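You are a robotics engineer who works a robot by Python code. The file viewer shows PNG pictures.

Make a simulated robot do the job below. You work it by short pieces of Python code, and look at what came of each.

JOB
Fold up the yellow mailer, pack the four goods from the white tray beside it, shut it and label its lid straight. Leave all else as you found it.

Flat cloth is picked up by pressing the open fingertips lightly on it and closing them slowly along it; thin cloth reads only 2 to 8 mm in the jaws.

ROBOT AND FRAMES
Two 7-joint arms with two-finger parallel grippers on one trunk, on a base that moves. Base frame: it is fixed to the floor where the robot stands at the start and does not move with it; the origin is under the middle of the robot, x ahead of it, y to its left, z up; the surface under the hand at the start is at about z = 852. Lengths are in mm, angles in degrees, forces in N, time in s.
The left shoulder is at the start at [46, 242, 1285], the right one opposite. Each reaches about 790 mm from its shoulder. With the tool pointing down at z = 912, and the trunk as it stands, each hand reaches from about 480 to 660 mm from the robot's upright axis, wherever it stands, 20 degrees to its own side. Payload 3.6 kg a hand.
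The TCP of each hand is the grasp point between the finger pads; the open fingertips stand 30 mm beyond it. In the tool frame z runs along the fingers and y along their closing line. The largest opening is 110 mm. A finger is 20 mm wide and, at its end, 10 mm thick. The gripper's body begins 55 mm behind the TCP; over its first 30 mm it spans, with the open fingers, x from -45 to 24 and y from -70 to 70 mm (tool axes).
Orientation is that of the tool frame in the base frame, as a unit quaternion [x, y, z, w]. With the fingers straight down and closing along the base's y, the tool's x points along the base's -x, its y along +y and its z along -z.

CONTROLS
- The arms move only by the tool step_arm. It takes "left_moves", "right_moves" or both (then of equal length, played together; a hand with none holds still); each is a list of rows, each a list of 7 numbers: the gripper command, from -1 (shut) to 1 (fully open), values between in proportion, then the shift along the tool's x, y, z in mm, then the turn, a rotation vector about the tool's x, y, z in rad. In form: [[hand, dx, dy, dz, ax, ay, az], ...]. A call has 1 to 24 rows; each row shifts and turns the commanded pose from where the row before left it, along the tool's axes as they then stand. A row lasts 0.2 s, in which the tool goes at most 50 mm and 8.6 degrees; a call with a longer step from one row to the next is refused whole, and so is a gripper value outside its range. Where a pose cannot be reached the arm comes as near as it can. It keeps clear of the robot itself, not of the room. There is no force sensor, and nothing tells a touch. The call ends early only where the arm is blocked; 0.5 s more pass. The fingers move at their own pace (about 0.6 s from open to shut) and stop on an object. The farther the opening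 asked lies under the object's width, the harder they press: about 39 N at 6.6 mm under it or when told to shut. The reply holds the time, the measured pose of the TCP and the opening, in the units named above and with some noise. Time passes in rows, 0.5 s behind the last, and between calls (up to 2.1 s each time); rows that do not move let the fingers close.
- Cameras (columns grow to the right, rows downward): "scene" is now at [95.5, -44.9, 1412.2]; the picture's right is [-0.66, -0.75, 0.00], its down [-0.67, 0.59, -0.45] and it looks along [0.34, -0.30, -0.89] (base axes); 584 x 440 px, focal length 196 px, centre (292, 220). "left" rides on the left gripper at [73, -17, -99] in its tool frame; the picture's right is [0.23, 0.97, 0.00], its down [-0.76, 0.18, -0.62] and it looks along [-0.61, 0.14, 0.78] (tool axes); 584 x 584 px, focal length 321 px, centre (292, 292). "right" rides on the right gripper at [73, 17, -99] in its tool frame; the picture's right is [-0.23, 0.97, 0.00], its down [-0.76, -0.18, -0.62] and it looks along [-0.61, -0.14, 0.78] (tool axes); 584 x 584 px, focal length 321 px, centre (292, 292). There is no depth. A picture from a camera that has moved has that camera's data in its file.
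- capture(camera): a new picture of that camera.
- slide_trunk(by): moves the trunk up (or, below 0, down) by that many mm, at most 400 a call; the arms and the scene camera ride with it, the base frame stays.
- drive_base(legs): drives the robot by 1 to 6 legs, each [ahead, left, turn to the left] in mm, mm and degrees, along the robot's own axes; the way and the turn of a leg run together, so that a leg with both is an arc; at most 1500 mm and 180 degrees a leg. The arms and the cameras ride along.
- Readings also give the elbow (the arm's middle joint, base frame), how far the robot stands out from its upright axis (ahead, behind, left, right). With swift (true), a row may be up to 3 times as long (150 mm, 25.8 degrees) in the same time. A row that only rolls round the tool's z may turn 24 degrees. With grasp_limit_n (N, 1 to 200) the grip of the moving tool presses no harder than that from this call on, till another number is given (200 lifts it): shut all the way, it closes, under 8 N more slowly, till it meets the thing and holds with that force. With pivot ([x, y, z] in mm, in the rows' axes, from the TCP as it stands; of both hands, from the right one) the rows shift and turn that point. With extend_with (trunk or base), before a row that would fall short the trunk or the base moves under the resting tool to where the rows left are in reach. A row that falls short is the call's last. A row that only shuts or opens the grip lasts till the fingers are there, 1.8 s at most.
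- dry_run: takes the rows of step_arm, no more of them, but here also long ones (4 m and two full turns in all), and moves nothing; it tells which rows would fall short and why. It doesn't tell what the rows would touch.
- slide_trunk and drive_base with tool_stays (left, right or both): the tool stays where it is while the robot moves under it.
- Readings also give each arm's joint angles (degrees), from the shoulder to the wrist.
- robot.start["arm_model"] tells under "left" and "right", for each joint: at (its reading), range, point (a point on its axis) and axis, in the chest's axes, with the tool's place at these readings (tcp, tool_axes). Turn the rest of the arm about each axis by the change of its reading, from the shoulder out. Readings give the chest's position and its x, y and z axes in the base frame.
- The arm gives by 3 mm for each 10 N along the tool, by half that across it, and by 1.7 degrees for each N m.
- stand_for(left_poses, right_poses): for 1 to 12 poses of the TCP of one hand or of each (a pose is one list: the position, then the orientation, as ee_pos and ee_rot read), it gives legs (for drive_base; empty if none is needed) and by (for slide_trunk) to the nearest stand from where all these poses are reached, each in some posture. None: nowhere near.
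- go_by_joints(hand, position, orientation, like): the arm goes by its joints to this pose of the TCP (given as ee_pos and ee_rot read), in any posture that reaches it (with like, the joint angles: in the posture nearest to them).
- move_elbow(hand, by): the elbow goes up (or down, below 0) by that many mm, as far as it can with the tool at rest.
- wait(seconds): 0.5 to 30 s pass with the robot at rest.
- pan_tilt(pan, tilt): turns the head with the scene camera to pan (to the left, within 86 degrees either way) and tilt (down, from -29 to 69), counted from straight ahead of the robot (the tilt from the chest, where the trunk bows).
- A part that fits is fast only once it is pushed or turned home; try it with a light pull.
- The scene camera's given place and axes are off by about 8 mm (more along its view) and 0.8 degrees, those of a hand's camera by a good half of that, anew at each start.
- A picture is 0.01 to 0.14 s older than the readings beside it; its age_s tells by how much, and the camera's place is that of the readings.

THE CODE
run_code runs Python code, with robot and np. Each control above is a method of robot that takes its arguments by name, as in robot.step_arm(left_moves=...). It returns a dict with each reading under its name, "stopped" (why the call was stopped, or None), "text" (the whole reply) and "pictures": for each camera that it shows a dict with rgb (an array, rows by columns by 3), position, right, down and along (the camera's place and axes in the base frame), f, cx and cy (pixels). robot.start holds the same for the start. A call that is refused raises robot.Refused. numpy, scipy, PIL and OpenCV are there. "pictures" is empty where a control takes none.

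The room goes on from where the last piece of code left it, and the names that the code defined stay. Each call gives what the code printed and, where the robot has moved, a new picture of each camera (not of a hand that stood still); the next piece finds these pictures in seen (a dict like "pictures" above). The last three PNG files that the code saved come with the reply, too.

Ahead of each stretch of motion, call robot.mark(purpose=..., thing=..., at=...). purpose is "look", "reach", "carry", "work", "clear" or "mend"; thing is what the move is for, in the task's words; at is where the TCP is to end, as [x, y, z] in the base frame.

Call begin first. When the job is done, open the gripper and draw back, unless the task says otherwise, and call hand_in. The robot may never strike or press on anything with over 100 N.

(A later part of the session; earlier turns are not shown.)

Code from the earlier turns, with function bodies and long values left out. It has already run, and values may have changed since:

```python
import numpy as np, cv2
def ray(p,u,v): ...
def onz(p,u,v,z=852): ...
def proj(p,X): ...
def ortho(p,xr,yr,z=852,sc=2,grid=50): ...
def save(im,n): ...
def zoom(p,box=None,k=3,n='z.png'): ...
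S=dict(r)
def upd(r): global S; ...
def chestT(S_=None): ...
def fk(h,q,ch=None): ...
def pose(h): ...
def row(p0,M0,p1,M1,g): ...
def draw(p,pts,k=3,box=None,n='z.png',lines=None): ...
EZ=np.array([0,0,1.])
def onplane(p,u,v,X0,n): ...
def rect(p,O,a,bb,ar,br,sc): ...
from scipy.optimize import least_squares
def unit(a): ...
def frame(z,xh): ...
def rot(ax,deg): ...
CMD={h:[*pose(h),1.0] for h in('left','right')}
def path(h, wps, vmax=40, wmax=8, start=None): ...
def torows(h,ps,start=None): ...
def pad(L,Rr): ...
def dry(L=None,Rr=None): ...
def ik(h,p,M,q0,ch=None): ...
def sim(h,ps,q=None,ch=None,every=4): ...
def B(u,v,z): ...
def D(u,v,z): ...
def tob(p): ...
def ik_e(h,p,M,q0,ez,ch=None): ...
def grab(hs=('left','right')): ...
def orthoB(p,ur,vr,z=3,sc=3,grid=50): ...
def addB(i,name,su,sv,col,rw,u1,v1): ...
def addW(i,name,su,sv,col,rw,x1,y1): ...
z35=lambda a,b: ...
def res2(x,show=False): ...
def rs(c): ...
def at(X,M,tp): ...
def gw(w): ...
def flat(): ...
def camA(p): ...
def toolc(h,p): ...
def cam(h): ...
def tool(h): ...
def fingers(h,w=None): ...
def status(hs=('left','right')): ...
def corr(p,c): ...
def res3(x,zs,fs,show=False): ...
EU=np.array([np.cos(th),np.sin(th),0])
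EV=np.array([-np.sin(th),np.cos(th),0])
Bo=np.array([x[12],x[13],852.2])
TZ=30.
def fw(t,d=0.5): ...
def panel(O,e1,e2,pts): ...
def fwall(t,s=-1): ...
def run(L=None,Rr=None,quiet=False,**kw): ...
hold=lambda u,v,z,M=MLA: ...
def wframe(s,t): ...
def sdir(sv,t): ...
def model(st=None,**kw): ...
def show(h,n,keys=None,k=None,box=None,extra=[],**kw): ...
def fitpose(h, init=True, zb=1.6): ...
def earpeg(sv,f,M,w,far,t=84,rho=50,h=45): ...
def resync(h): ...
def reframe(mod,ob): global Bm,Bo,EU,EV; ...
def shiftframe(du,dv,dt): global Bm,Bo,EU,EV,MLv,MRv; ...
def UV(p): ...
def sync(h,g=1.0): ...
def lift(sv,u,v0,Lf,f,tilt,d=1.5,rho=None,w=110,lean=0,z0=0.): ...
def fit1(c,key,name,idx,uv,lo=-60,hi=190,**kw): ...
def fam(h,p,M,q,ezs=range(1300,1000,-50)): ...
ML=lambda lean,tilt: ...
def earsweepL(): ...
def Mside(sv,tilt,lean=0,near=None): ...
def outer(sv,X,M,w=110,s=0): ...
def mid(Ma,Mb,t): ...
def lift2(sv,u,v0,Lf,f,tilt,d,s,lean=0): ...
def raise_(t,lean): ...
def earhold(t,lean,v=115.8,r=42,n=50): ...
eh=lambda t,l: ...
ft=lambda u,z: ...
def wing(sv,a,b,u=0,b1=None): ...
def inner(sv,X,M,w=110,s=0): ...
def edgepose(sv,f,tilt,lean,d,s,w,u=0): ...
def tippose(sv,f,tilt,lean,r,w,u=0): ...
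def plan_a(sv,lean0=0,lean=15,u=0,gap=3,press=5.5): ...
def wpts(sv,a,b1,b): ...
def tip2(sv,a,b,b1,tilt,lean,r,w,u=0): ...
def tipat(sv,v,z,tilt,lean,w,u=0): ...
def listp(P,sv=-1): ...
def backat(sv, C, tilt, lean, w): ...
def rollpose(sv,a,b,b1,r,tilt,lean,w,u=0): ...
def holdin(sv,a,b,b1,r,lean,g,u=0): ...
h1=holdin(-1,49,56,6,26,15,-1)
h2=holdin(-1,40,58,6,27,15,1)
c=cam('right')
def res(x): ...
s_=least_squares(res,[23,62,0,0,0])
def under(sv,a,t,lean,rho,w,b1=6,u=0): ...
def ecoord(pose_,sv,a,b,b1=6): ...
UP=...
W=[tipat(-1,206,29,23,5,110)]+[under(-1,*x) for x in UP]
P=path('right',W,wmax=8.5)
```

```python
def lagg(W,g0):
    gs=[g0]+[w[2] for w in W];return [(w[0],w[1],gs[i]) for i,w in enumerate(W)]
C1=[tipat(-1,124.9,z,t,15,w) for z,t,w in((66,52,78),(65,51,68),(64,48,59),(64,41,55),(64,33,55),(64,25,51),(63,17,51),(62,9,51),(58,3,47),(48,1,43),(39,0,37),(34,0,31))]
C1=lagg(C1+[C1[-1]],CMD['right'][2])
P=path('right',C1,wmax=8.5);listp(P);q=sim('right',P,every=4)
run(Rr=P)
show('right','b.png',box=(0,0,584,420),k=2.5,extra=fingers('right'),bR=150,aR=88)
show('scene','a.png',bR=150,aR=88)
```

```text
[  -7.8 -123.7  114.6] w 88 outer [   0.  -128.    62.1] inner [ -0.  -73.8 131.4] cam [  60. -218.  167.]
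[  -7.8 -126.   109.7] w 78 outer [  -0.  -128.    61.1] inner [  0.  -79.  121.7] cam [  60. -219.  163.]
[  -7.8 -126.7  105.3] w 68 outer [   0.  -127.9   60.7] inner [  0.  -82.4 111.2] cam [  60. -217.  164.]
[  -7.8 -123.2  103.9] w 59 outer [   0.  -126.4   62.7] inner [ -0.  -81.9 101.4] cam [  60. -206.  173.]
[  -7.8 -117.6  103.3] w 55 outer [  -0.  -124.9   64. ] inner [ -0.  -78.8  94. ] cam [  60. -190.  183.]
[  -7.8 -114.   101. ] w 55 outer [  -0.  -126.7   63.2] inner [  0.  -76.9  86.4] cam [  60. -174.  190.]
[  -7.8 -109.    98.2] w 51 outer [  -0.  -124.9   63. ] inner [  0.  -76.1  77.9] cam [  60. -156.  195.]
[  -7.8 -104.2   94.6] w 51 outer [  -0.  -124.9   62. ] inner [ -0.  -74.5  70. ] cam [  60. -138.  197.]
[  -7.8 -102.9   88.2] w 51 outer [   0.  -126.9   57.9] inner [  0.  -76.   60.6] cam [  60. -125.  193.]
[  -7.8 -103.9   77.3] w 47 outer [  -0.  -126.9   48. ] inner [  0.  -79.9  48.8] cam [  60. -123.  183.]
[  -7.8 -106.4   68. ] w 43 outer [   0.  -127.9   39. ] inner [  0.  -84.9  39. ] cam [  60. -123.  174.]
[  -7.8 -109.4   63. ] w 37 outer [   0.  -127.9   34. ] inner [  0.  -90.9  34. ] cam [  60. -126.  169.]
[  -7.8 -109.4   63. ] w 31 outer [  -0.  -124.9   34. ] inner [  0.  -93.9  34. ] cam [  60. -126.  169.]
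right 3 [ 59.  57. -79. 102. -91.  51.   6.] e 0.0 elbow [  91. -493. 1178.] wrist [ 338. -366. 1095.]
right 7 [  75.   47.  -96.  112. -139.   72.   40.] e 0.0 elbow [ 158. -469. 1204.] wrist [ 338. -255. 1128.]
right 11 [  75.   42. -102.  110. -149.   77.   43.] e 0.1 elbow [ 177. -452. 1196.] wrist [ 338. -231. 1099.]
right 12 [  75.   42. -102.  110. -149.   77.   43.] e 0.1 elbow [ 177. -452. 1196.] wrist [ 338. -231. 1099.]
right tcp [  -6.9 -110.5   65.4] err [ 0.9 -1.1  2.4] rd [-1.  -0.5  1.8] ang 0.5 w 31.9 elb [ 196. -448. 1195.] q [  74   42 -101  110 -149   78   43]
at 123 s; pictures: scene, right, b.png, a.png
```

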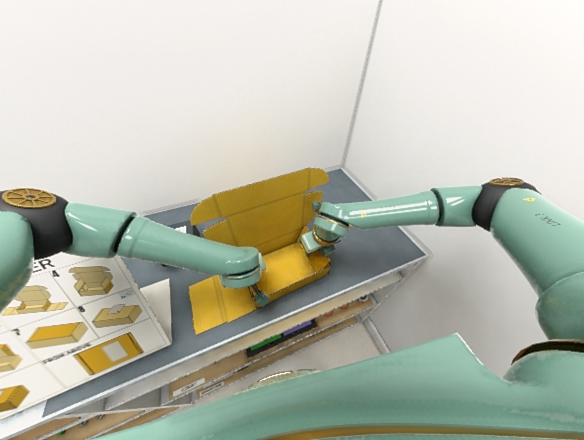

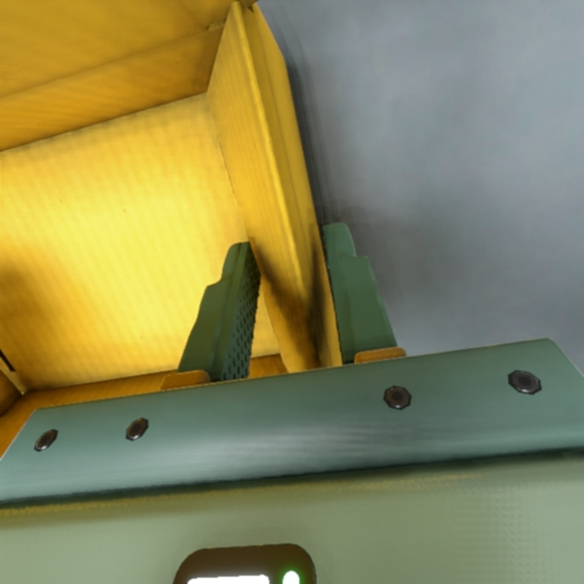

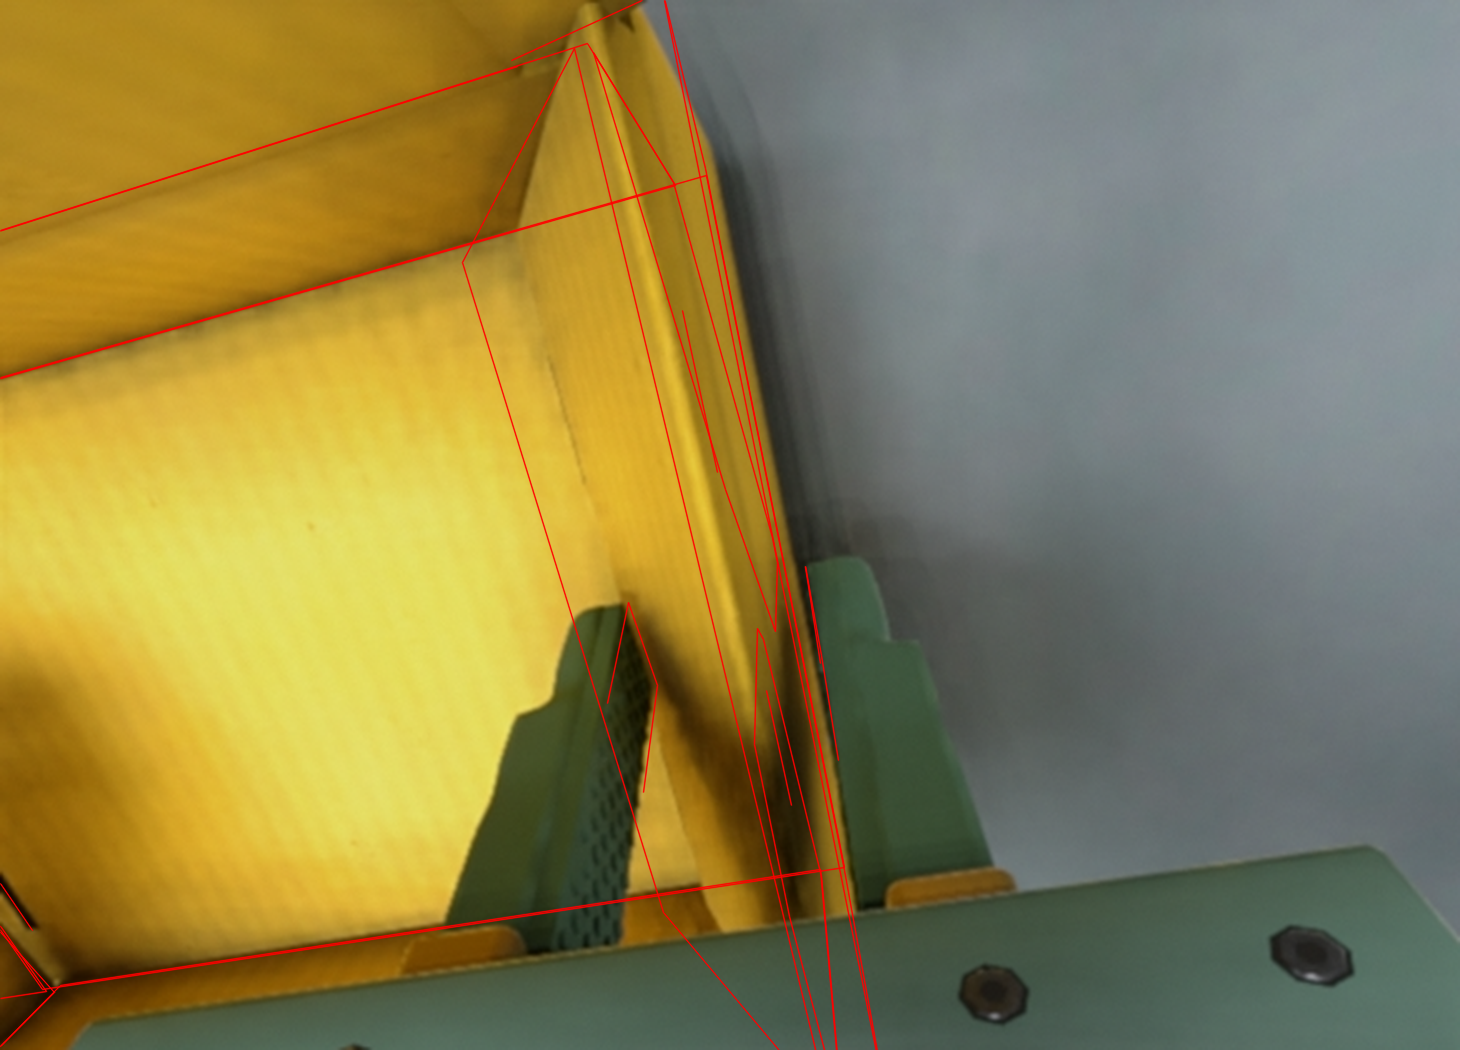

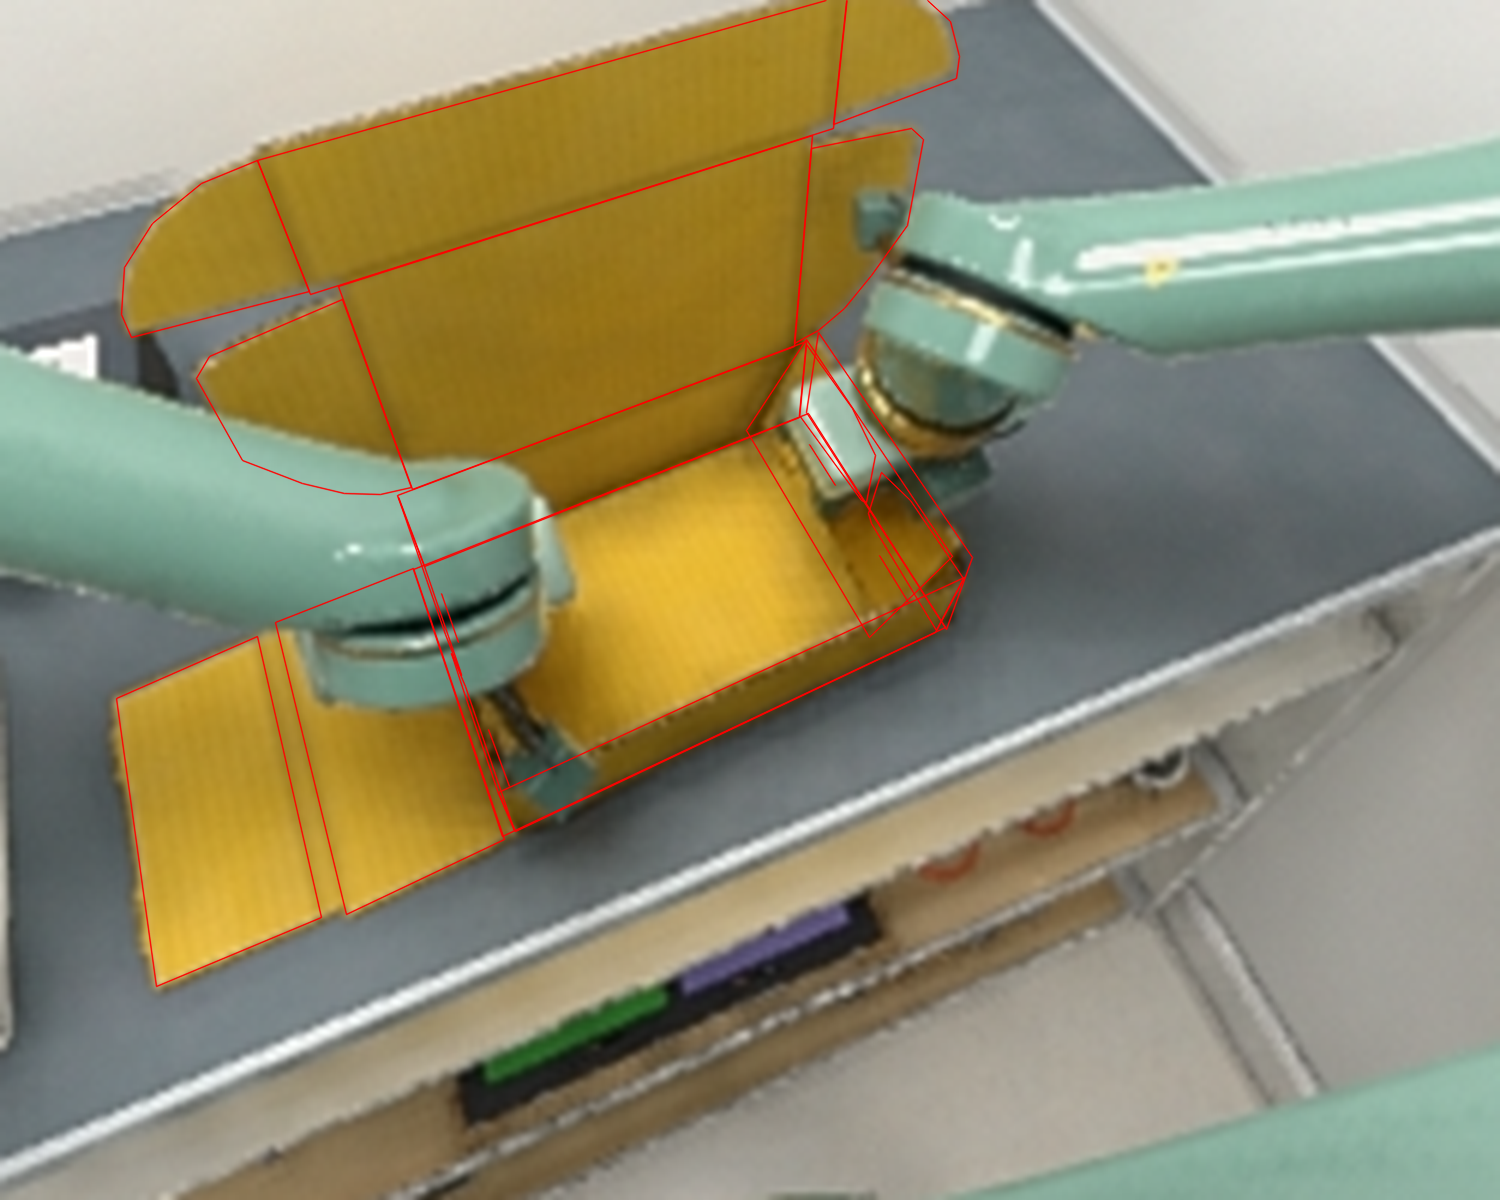

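```python
Mw=Mside(-1,0,15)
def pin(sv,v,z,g,M=None,u=0):
    M=Mside(sv,0,15) if M is None else M;return (at(B(u,sv*v,z),M,(0,0,TZ)),M,g)
W=[pin(-1,112.5,32,gw(31)),pin(-1,116,30,-1),pin(-1,116,29,-1),pin(-1,116,28,-1)]
r=run(Rr=path('right',W),grasp_limit_n=20)
print(r['text'])
show('right','b.png',box=(0,0,584,420),k=2.5,extra=fingers('right'),bR=180,aR=90)
c=cam('right');zoom(c,(150,0,400,380),4,'z.png')
show('scene','a.png',bR=180,aR=90)
```

```text
right tcp [  -9.  -117.2   58.7] err [-1.2 -1.2  1.7] rd [ 0.8 -0.8  1.8] ang 0.3 w 10.9 elb [ 194. -450. 1194.] q [  74   43 -101  109 -149   77   42]
clock: 124.3
left_ee_pos: [406.6, -88.0, 899.1]
left_ee_rot: [0.085, 0.971, -0.02, 0.221]
left_grip_width: 2.0
left_joint angles: [88.0, 10.3, -125.5, 104.8, -156.1, 83.3, -77.3]
left_elbow: [440.4, 135.7, 1235.4]
right_ee_pos: [335.2, -307.9, 911.0]
right_ee_rot: [0.987, -0.096, 0.129, 0.013]
right_grip_width: 10.9
right_joint angles: [73.5, 43.0, -100.8, 109.2, -149.2, 76.8, 42.0]
right_elbow: [86.5, -482.2, 1193.5]
right joints allow a turn about the tool's z of: [150.0, -250.0]
trunk travel left (down, up): [-401.0, 362.0]
robot x, y, heading: [7.0, 27.5, -24.2]
stands out: [505.0, 305.0, 339.0, 501.0]
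chest position: [30.2, 18.2, 1286.7]
chest axes: [[0.9115, -0.4049, -0.0724], [0.406, 0.9139, 0.0002], [0.0661, -0.0296, 0.9974]]
head pan, tilt: [-13.0, 48.0]
at 124 s; pictures: scene, right, b.png, z.png, a.png
```

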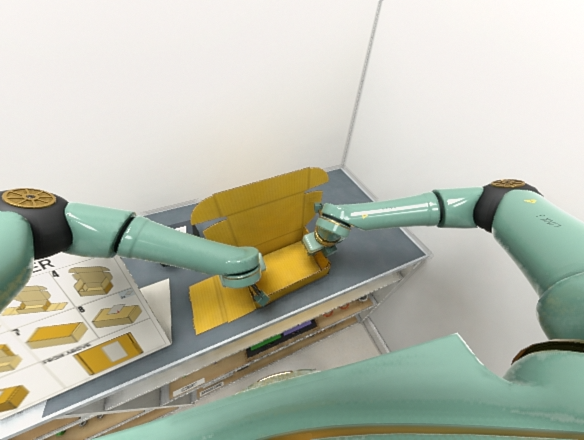

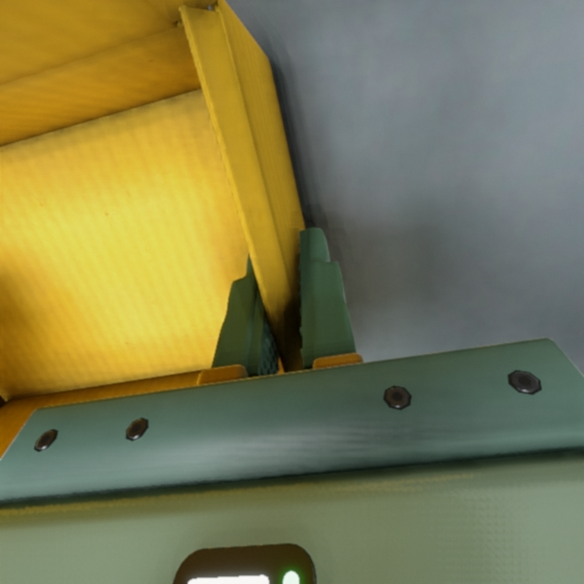

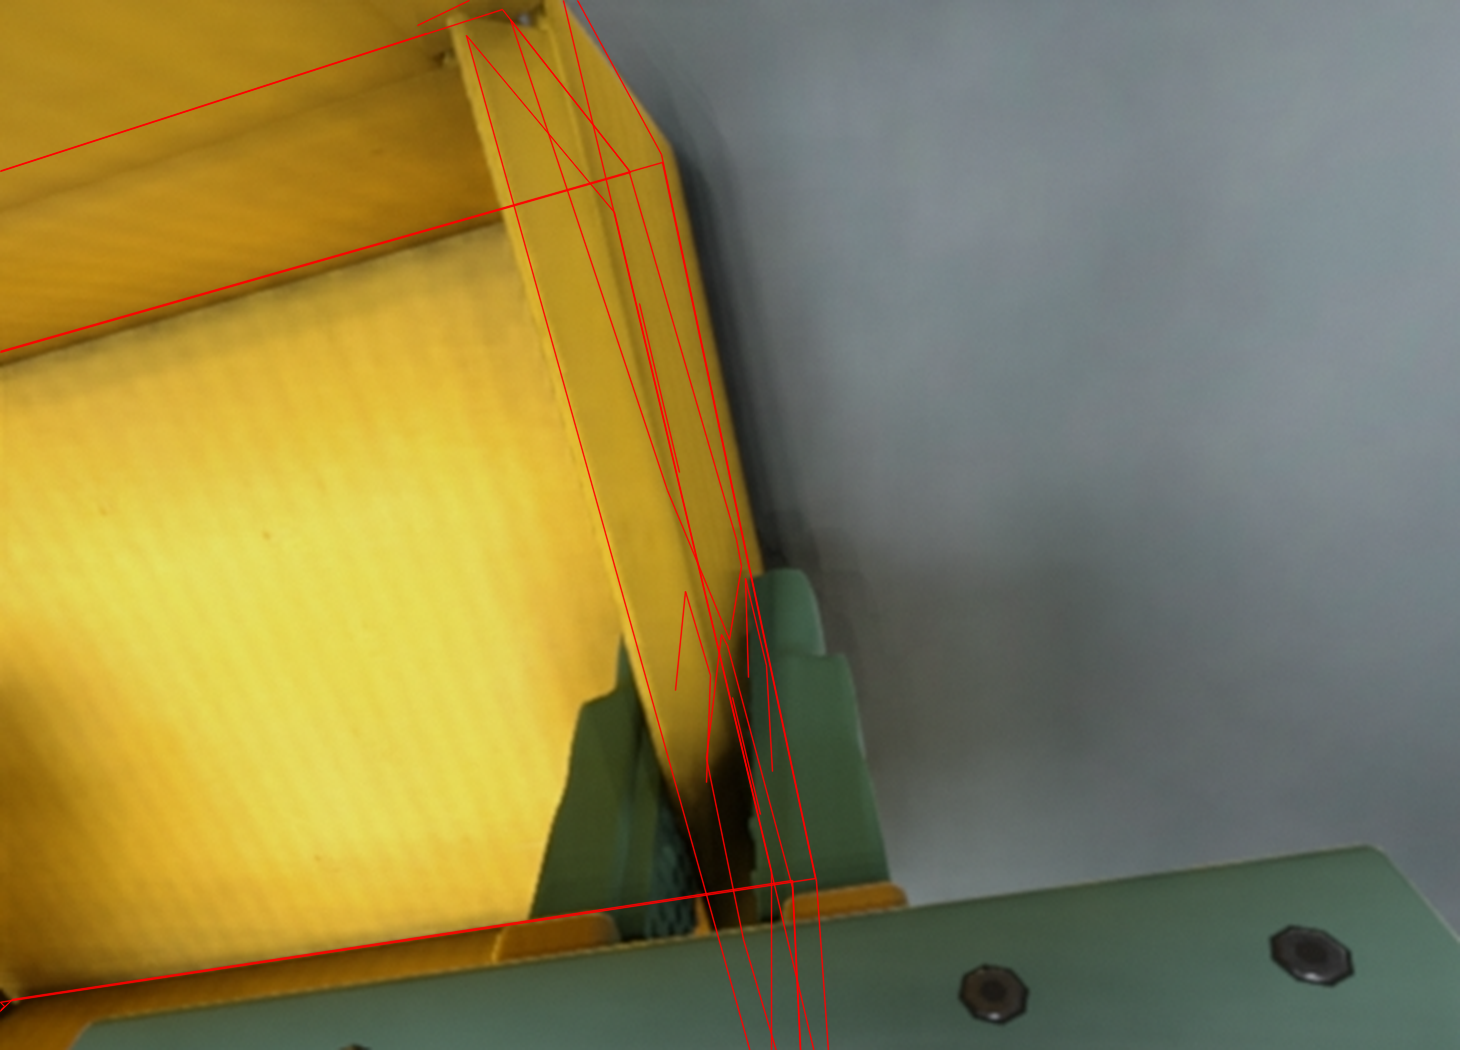

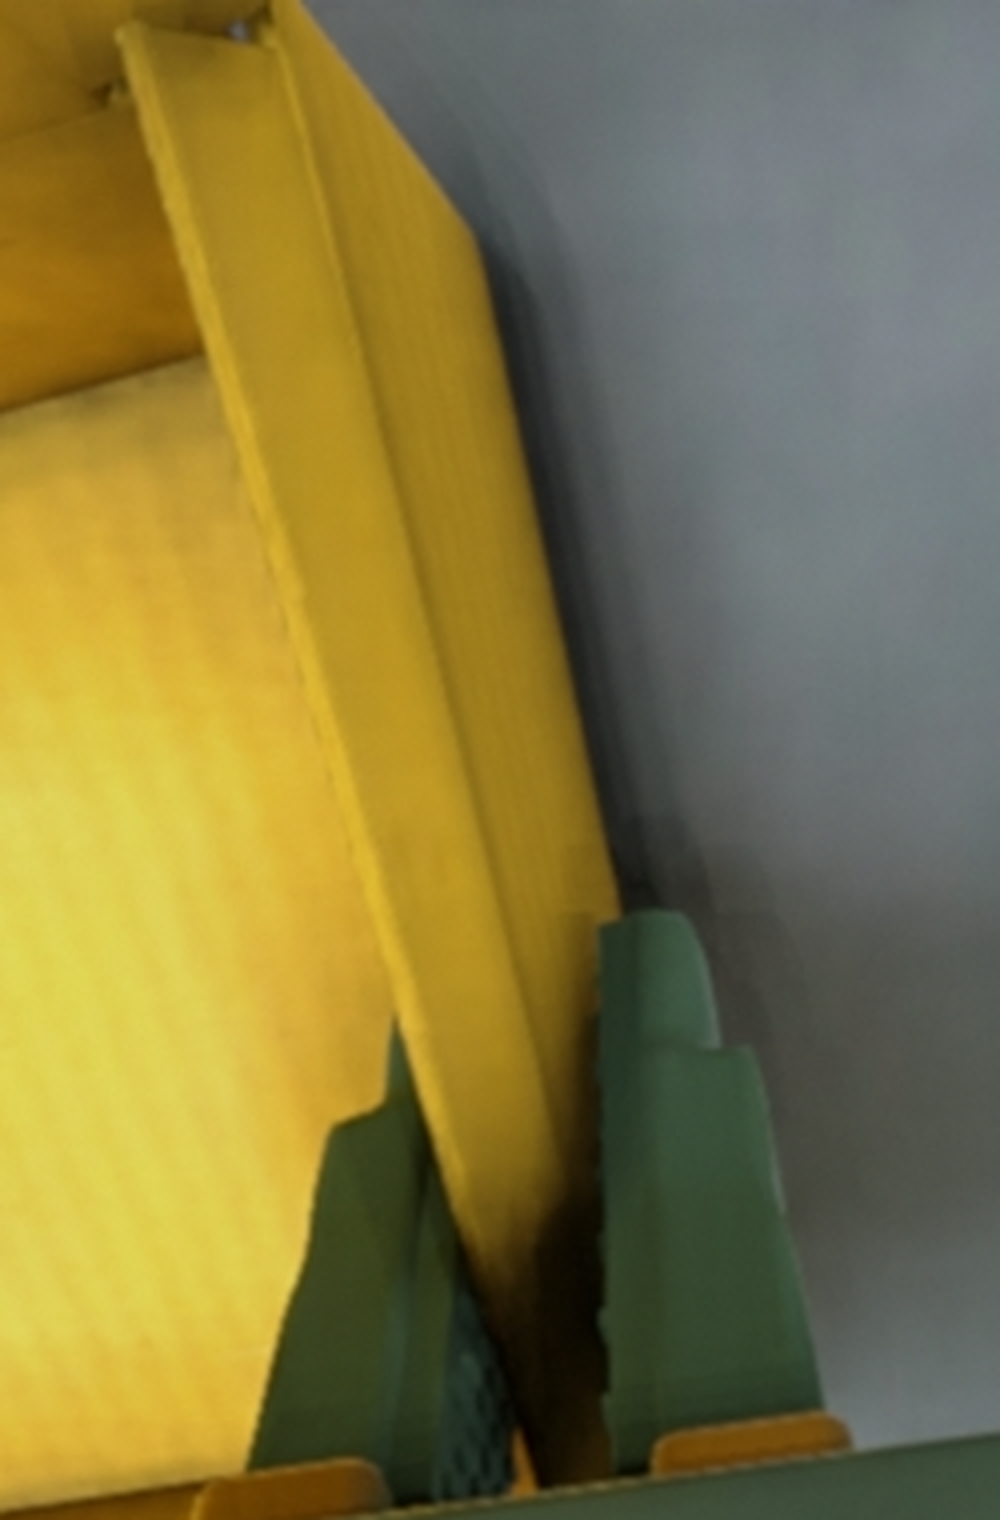

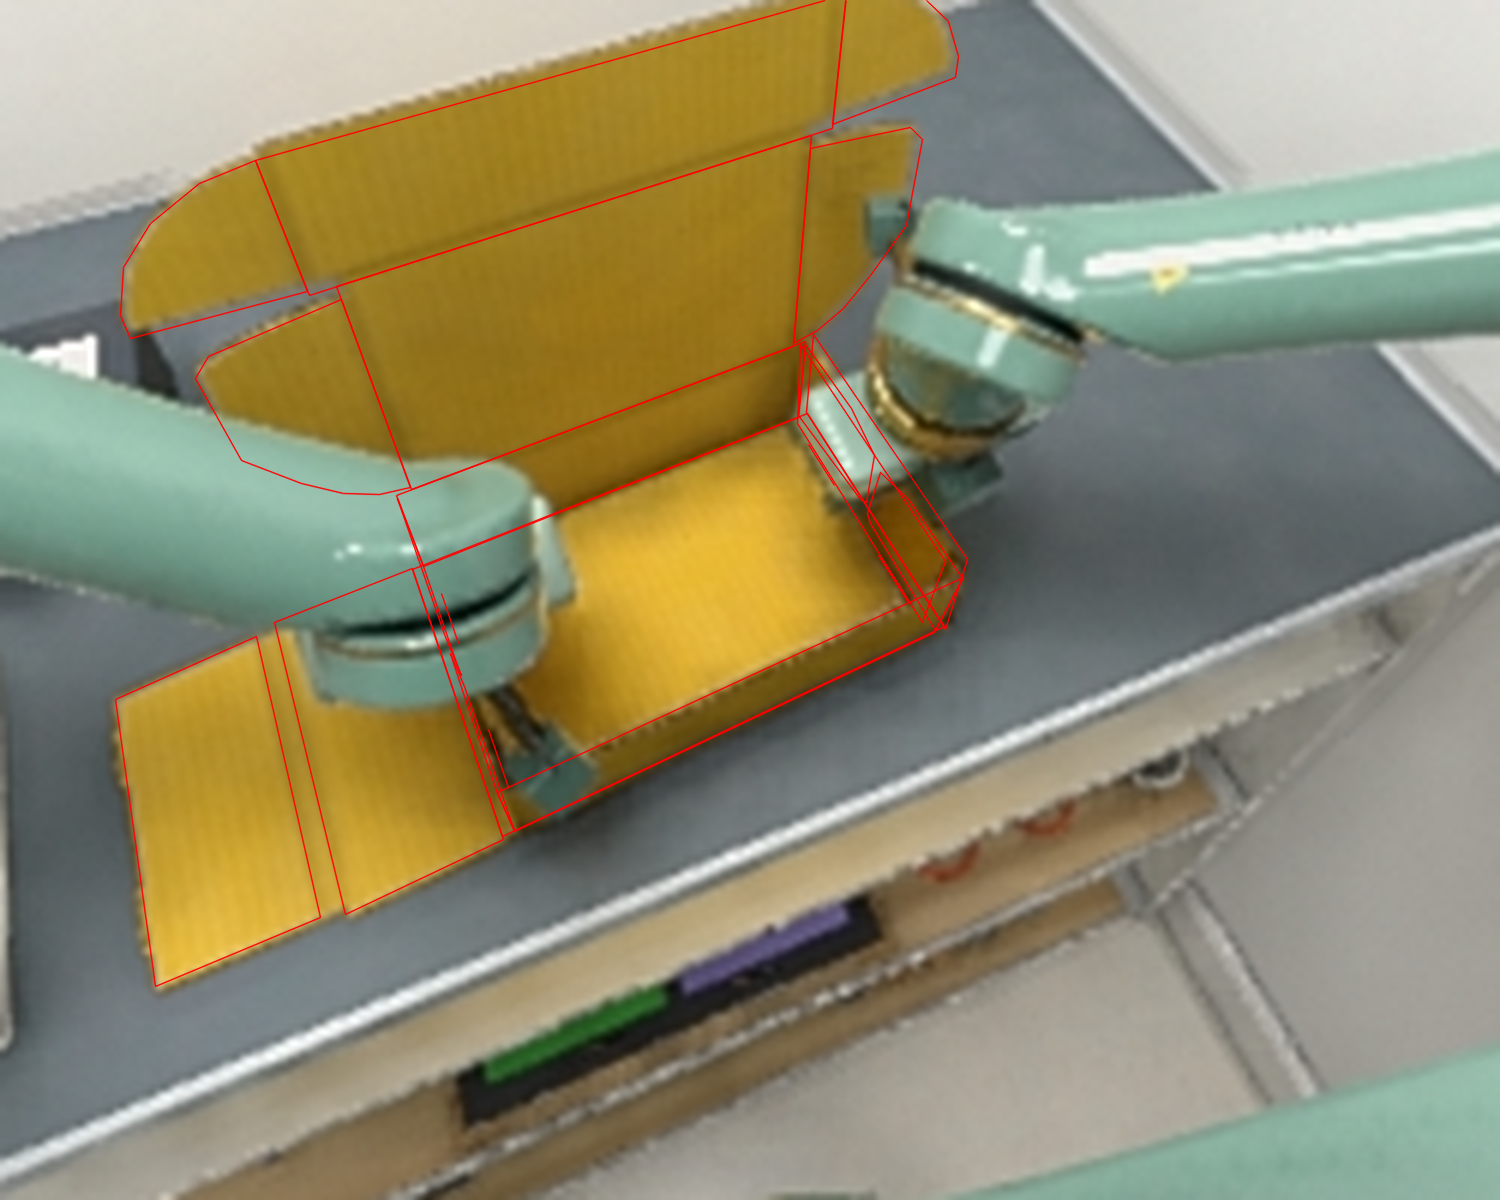

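```python
W=[pin(-1,115.6,z,-1) for z in(23,18,13,11)]
r=run(Rr=path('right',W),grasp_limit_n=15)
print(r['text'])
c=cam('right');zoom(c,(150,0,400,380),4,'z.png')
show('scene','a.png',k=12,box=(280,200,370,300),keys=[])
```

```text
right tcp [  -7.3 -117.3   49.4] err [ 0.4 -1.7  9.4] rd [ 0.2 -1.2  9.3] ang 0.9 w 10.9 elb [ 188. -448. 1188.] q [  72   42 -101  108 -151   76   43]
clock: 125.5
left_ee_pos: [406.6, -87.9, 899.1]
left_ee_rot: [0.086, 0.971, -0.021, 0.221]
left_grip_width: 2.0
left_joint angles: [87.9, 10.4, -125.5, 104.7, -156.1, 83.1, -77.4]
left_elbow: [442.7, 135.3, 1235.3]
right_ee_pos: [334.7, -307.8, 901.5]
right_ee_rot: [0.986, -0.095, 0.135, 0.015]
right_grip_width: 10.9
right_joint angles: [72.2, 42.5, -100.9, 108.1, -150.8, 75.8, 42.6]
right_elbow: [81.5, -479.1, 1187.7]
right joints allow a turn about the tool's z of: [150.0, -250.0]
trunk travel left (down, up): [-401.0, 362.0]
robot x, y, heading: [7.0, 27.6, -24.1]
stands out: [504.0, 305.0, 339.0, 499.0]
chest position: [29.5, 18.2, 1285.9]
chest axes: [[0.9116, -0.4048, -0.0715], [0.4059, 0.9139, 0.0002], [0.0652, -0.0292, 0.9974]]
head pan, tilt: [-13.0, 48.0]
at 126 s; pictures: scene, right, z.png, a.png
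```

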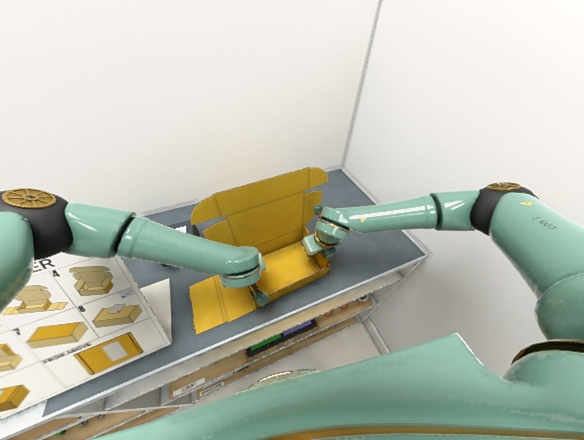

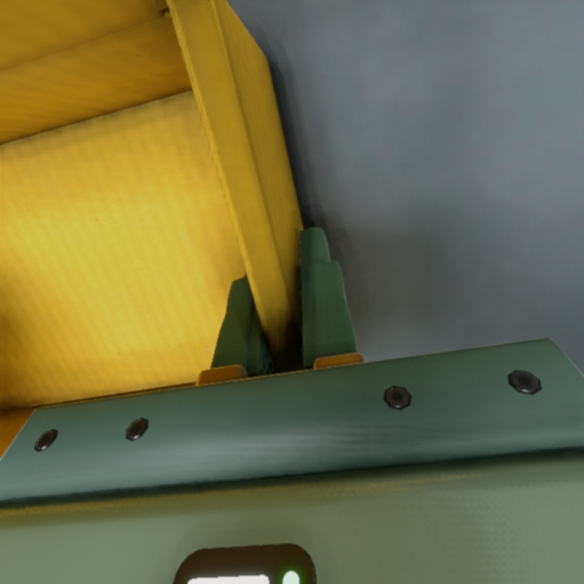

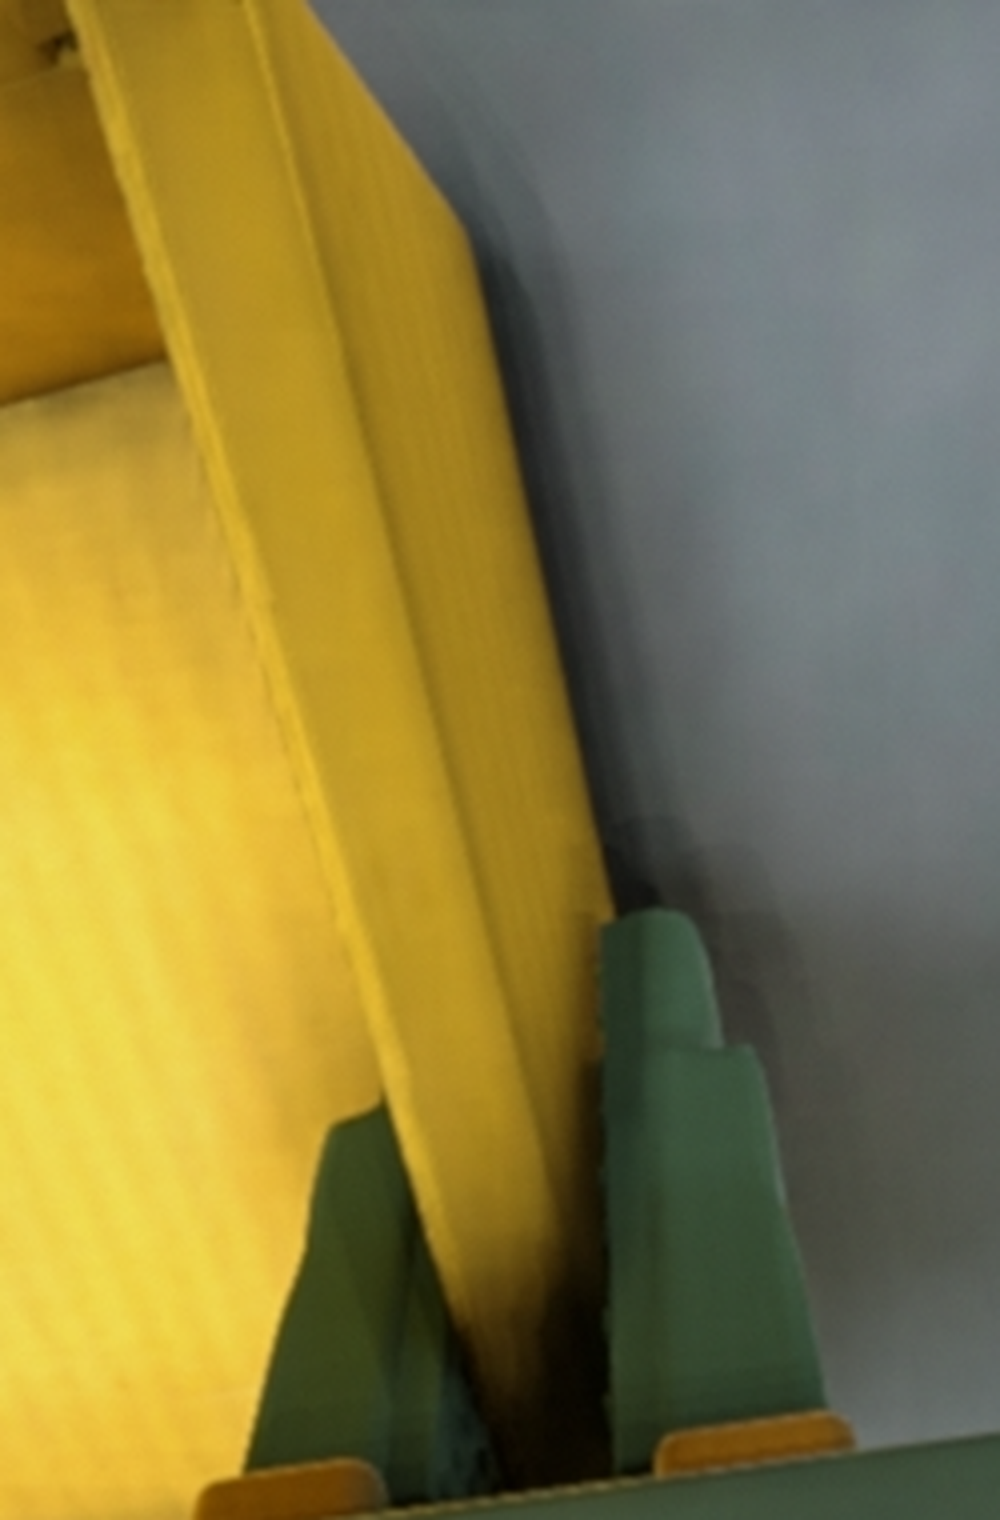

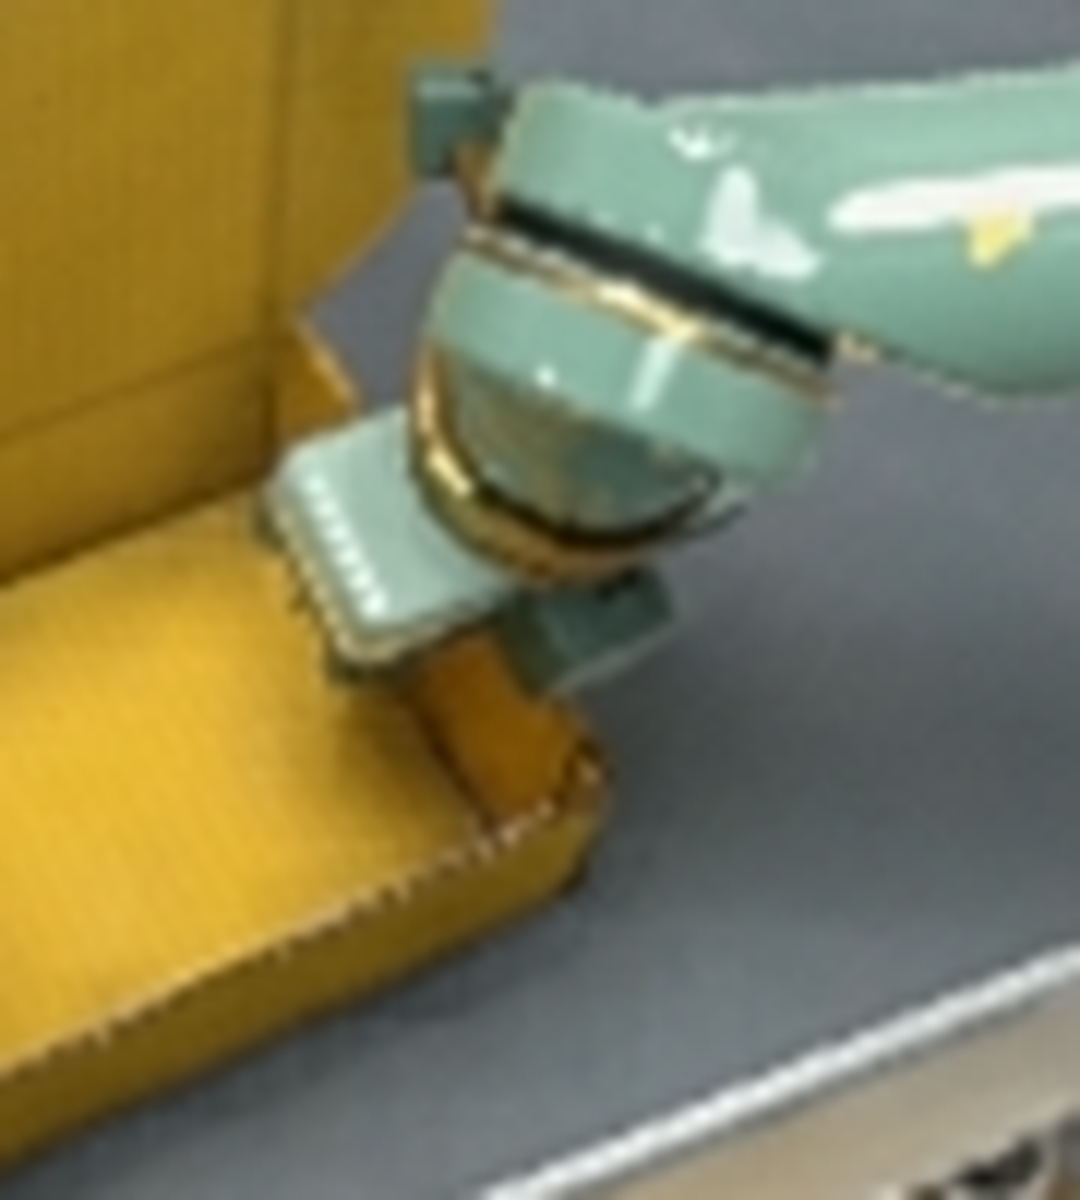

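```python
def tbox(h,x,y,z):
    p,M=tool(h);P=lambda i,j,k:p+M@np.array([x[i],y[j],z[k]],float)
    return [[P(0,0,k),P(1,0,k),P(1,1,k),P(0,1,k),P(0,0,k)] for k in(0,1)]+[[P(i,j,0),P(i,j,1)] for i in(0,1) for j in(0,1)]
ims=[cam('scene') for i in range(6)]
c=dict(ims[0]);c['rgb']=np.mean([i['rgb'] for i in ims],0).astype(np.uint8)
draw(c,[],k=18,box=(295,205,355,275),n='a.png',lines=tbox('right',(-45,-20),(-20,20),(-55,-85))+tbox('right',(-20,20),(-70,70),(-55,-70)))
zoom(c,(295,205,355,275),18,'b.png')
import glob,os;print(sorted(glob.glob('*.png'),key=os.path.getmtime))
```

```text
['c.png', 'o.png', 'z.png', 'a.png', 'b.png']
at 126 s; pictures: a.png, b.png
```

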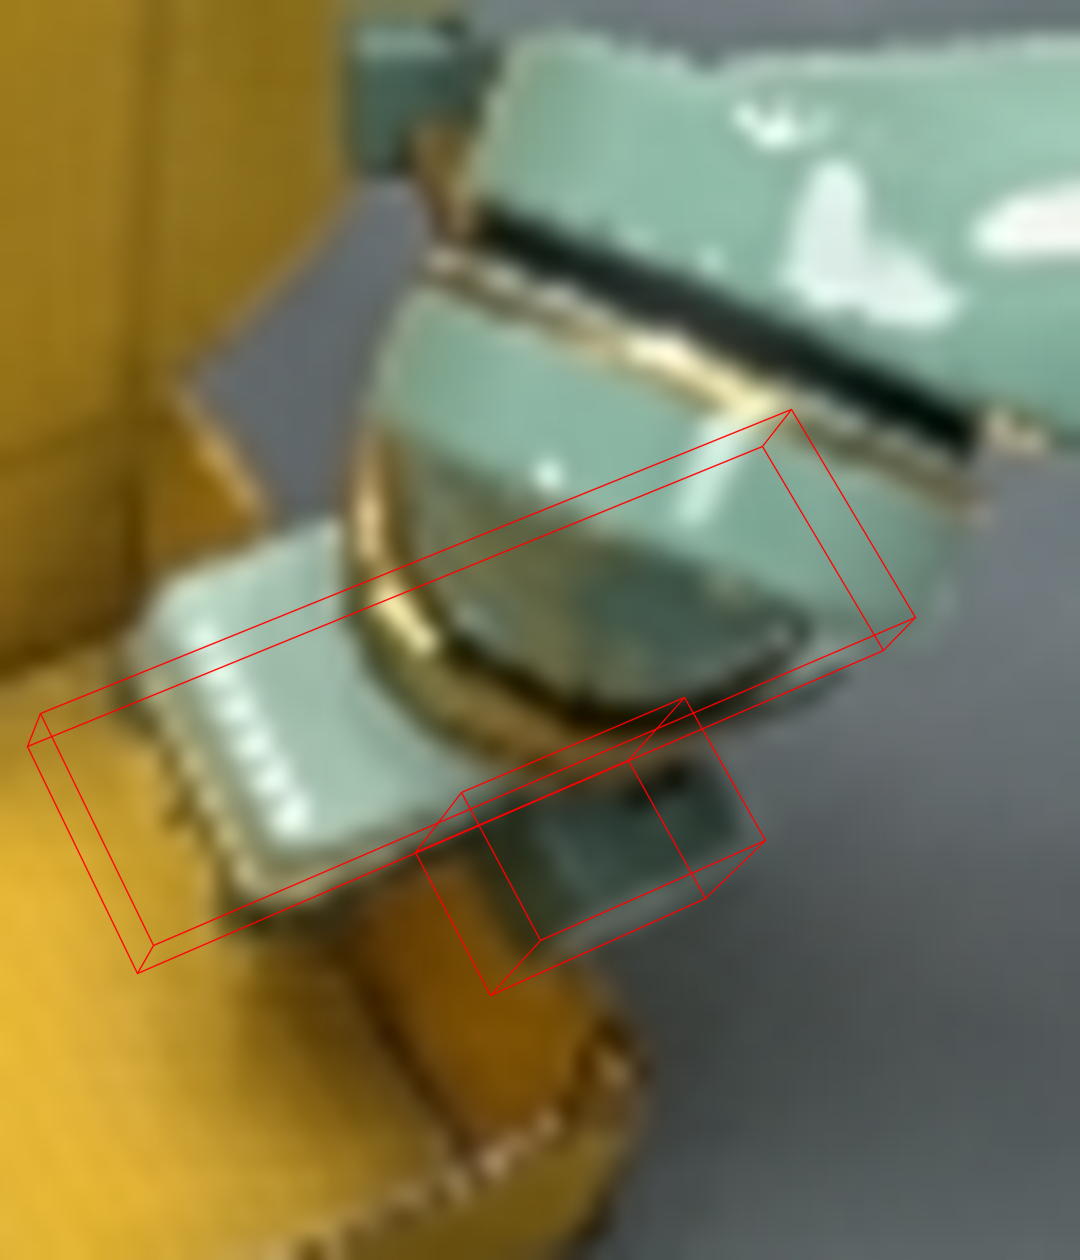

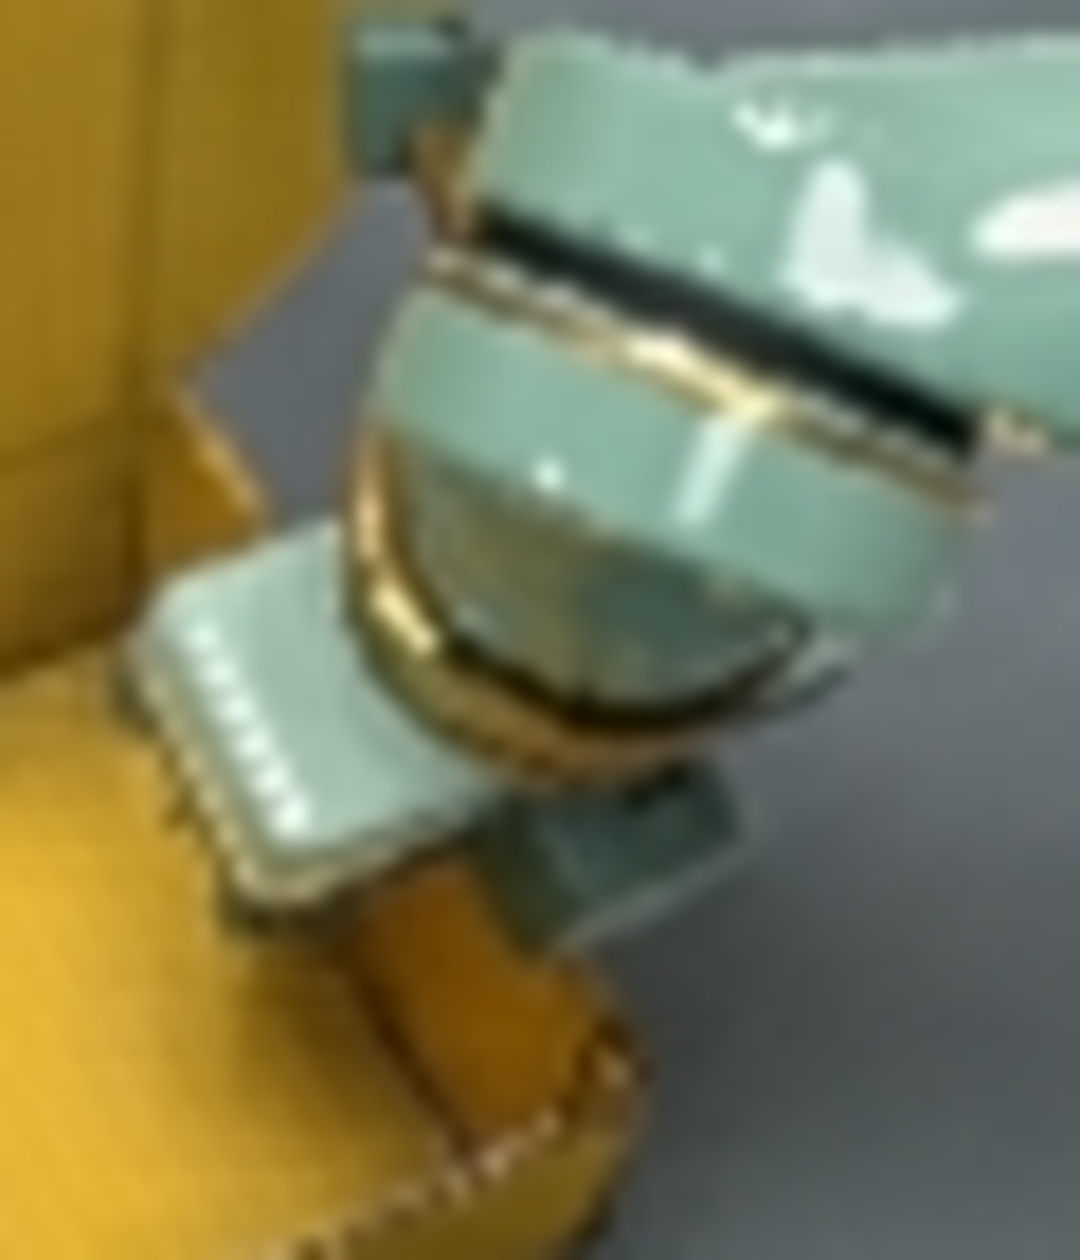

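```python
W=[(B(-7.5,-116,z),Mside(-1,0,l),gw(12)) for z,l in((45,21),(45,27),(44,33),(38,33),(32,33),(27,33))]
q=sim('right',path('right',W),every=3)
r=run(Rr=path('right',W),grasp_limit_n=200)
print(r['text'][:60],[k for k in r if k not in S or k not in robot.start])
c=cam('right');zoom(c,(100,0,400,380),4,'z.png')
show('scene','a.png',k=12,box=(280,200,370,300),keys=[])
```

```text
right 2 [  96.   40. -137.  114. -164.   55.   81.] e 42.9 elbow [ 168. -469. 1233.] wrist [ 300. -266. 1073.]
right 5 [  94.   40. -137.  111. -164.   54.   81.] e 54.5 elbow [ 166. -469. 1226.] wrist [ 302. -275. 1060.]
EXTRA {'right hand out of reach, approached as far as the arm can': 'row 3 (row 3: joint 5 at its end (1 is at the shoulder); short by 1.0 mm and 6.0 degrees)'}
STOPPED None clock: 126.5
left_ee_pos: [406.7, -87.7, 899.1]
left_ee_rot: [0.086, 0.971, -0.021, 0.221]
left_grip_width: 2.0
left_joint angles: [87.8, 10.3, -125.6, 104.6, -156.2, 83.1, -77.3]
left_elbow: [440.2, 138.0, 1235.2]
right_ee_pos: [333.8, -307.5, 900.2]
right_ee_rot: [0.968, -0.097, 0.23, 0.023]
right_grip_width: 12.9
right_joint angles: [90.8, 37.5, -130.7, 113.5, -162.8, 57.7, 78.8]
right_elbow: [119.1, -476.0, 1251.9]
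right hand out of reach, approached as far as the arm can: row 3 (row 3: joint 5 at its end (1 is at the shoulder); short by 1.0 mm and 6.0 degrees)
right joints allow a turn about the tool's z of: [100.0, -260.0]
trunk travel left (down, up): [-401.0, 362.0]
robot x, y, heading: [7.0, 27.6, -24.1]
stands out: [476.0, 305.0, 339.0, 489.0]
chest position: [29.3, 18.3, 1287.8]
chest axes: [[0.9116, -0.4047, -0.0715], [0.4058, 0.914, -0.0001], [0.0654, -0.0289, 0.9974]]
head pan, tilt: [-13.0, 48.0]
left tcp [ 22.  114.   46.6] err [ 1.4 -1.2  5.8] rd [ 0.9 -2.2  6.1] ang 0.8 w 2.0 elb [ 397.  234. 1235.] q [  88   10 -126  105 -156   83  -77]
right tcp [  -9.6 -117.5   48. ] err [-2.1 -1.5 21. ] rd [-1.  -0.7 21. ] ang 6.1 w 12.9 elb [ 224. -436. 1252.] q [  91   38 -131  114 -163   58   79]
Traceback (most recent call last):
  File "code87", line 3, in <module>
    r=run(Rr=path('right',W),grasp_limit_n=200)
  File "code28", line 14, in run
    print('STOPPED',r['stopped'],r['text']);status();raise RuntimeError('stopped')
                                                     ^^^^^^^^^^^^^^^^^^^^^^^^^^^^^
RuntimeError: stopped
at 127 s; pictures: scene, right
```

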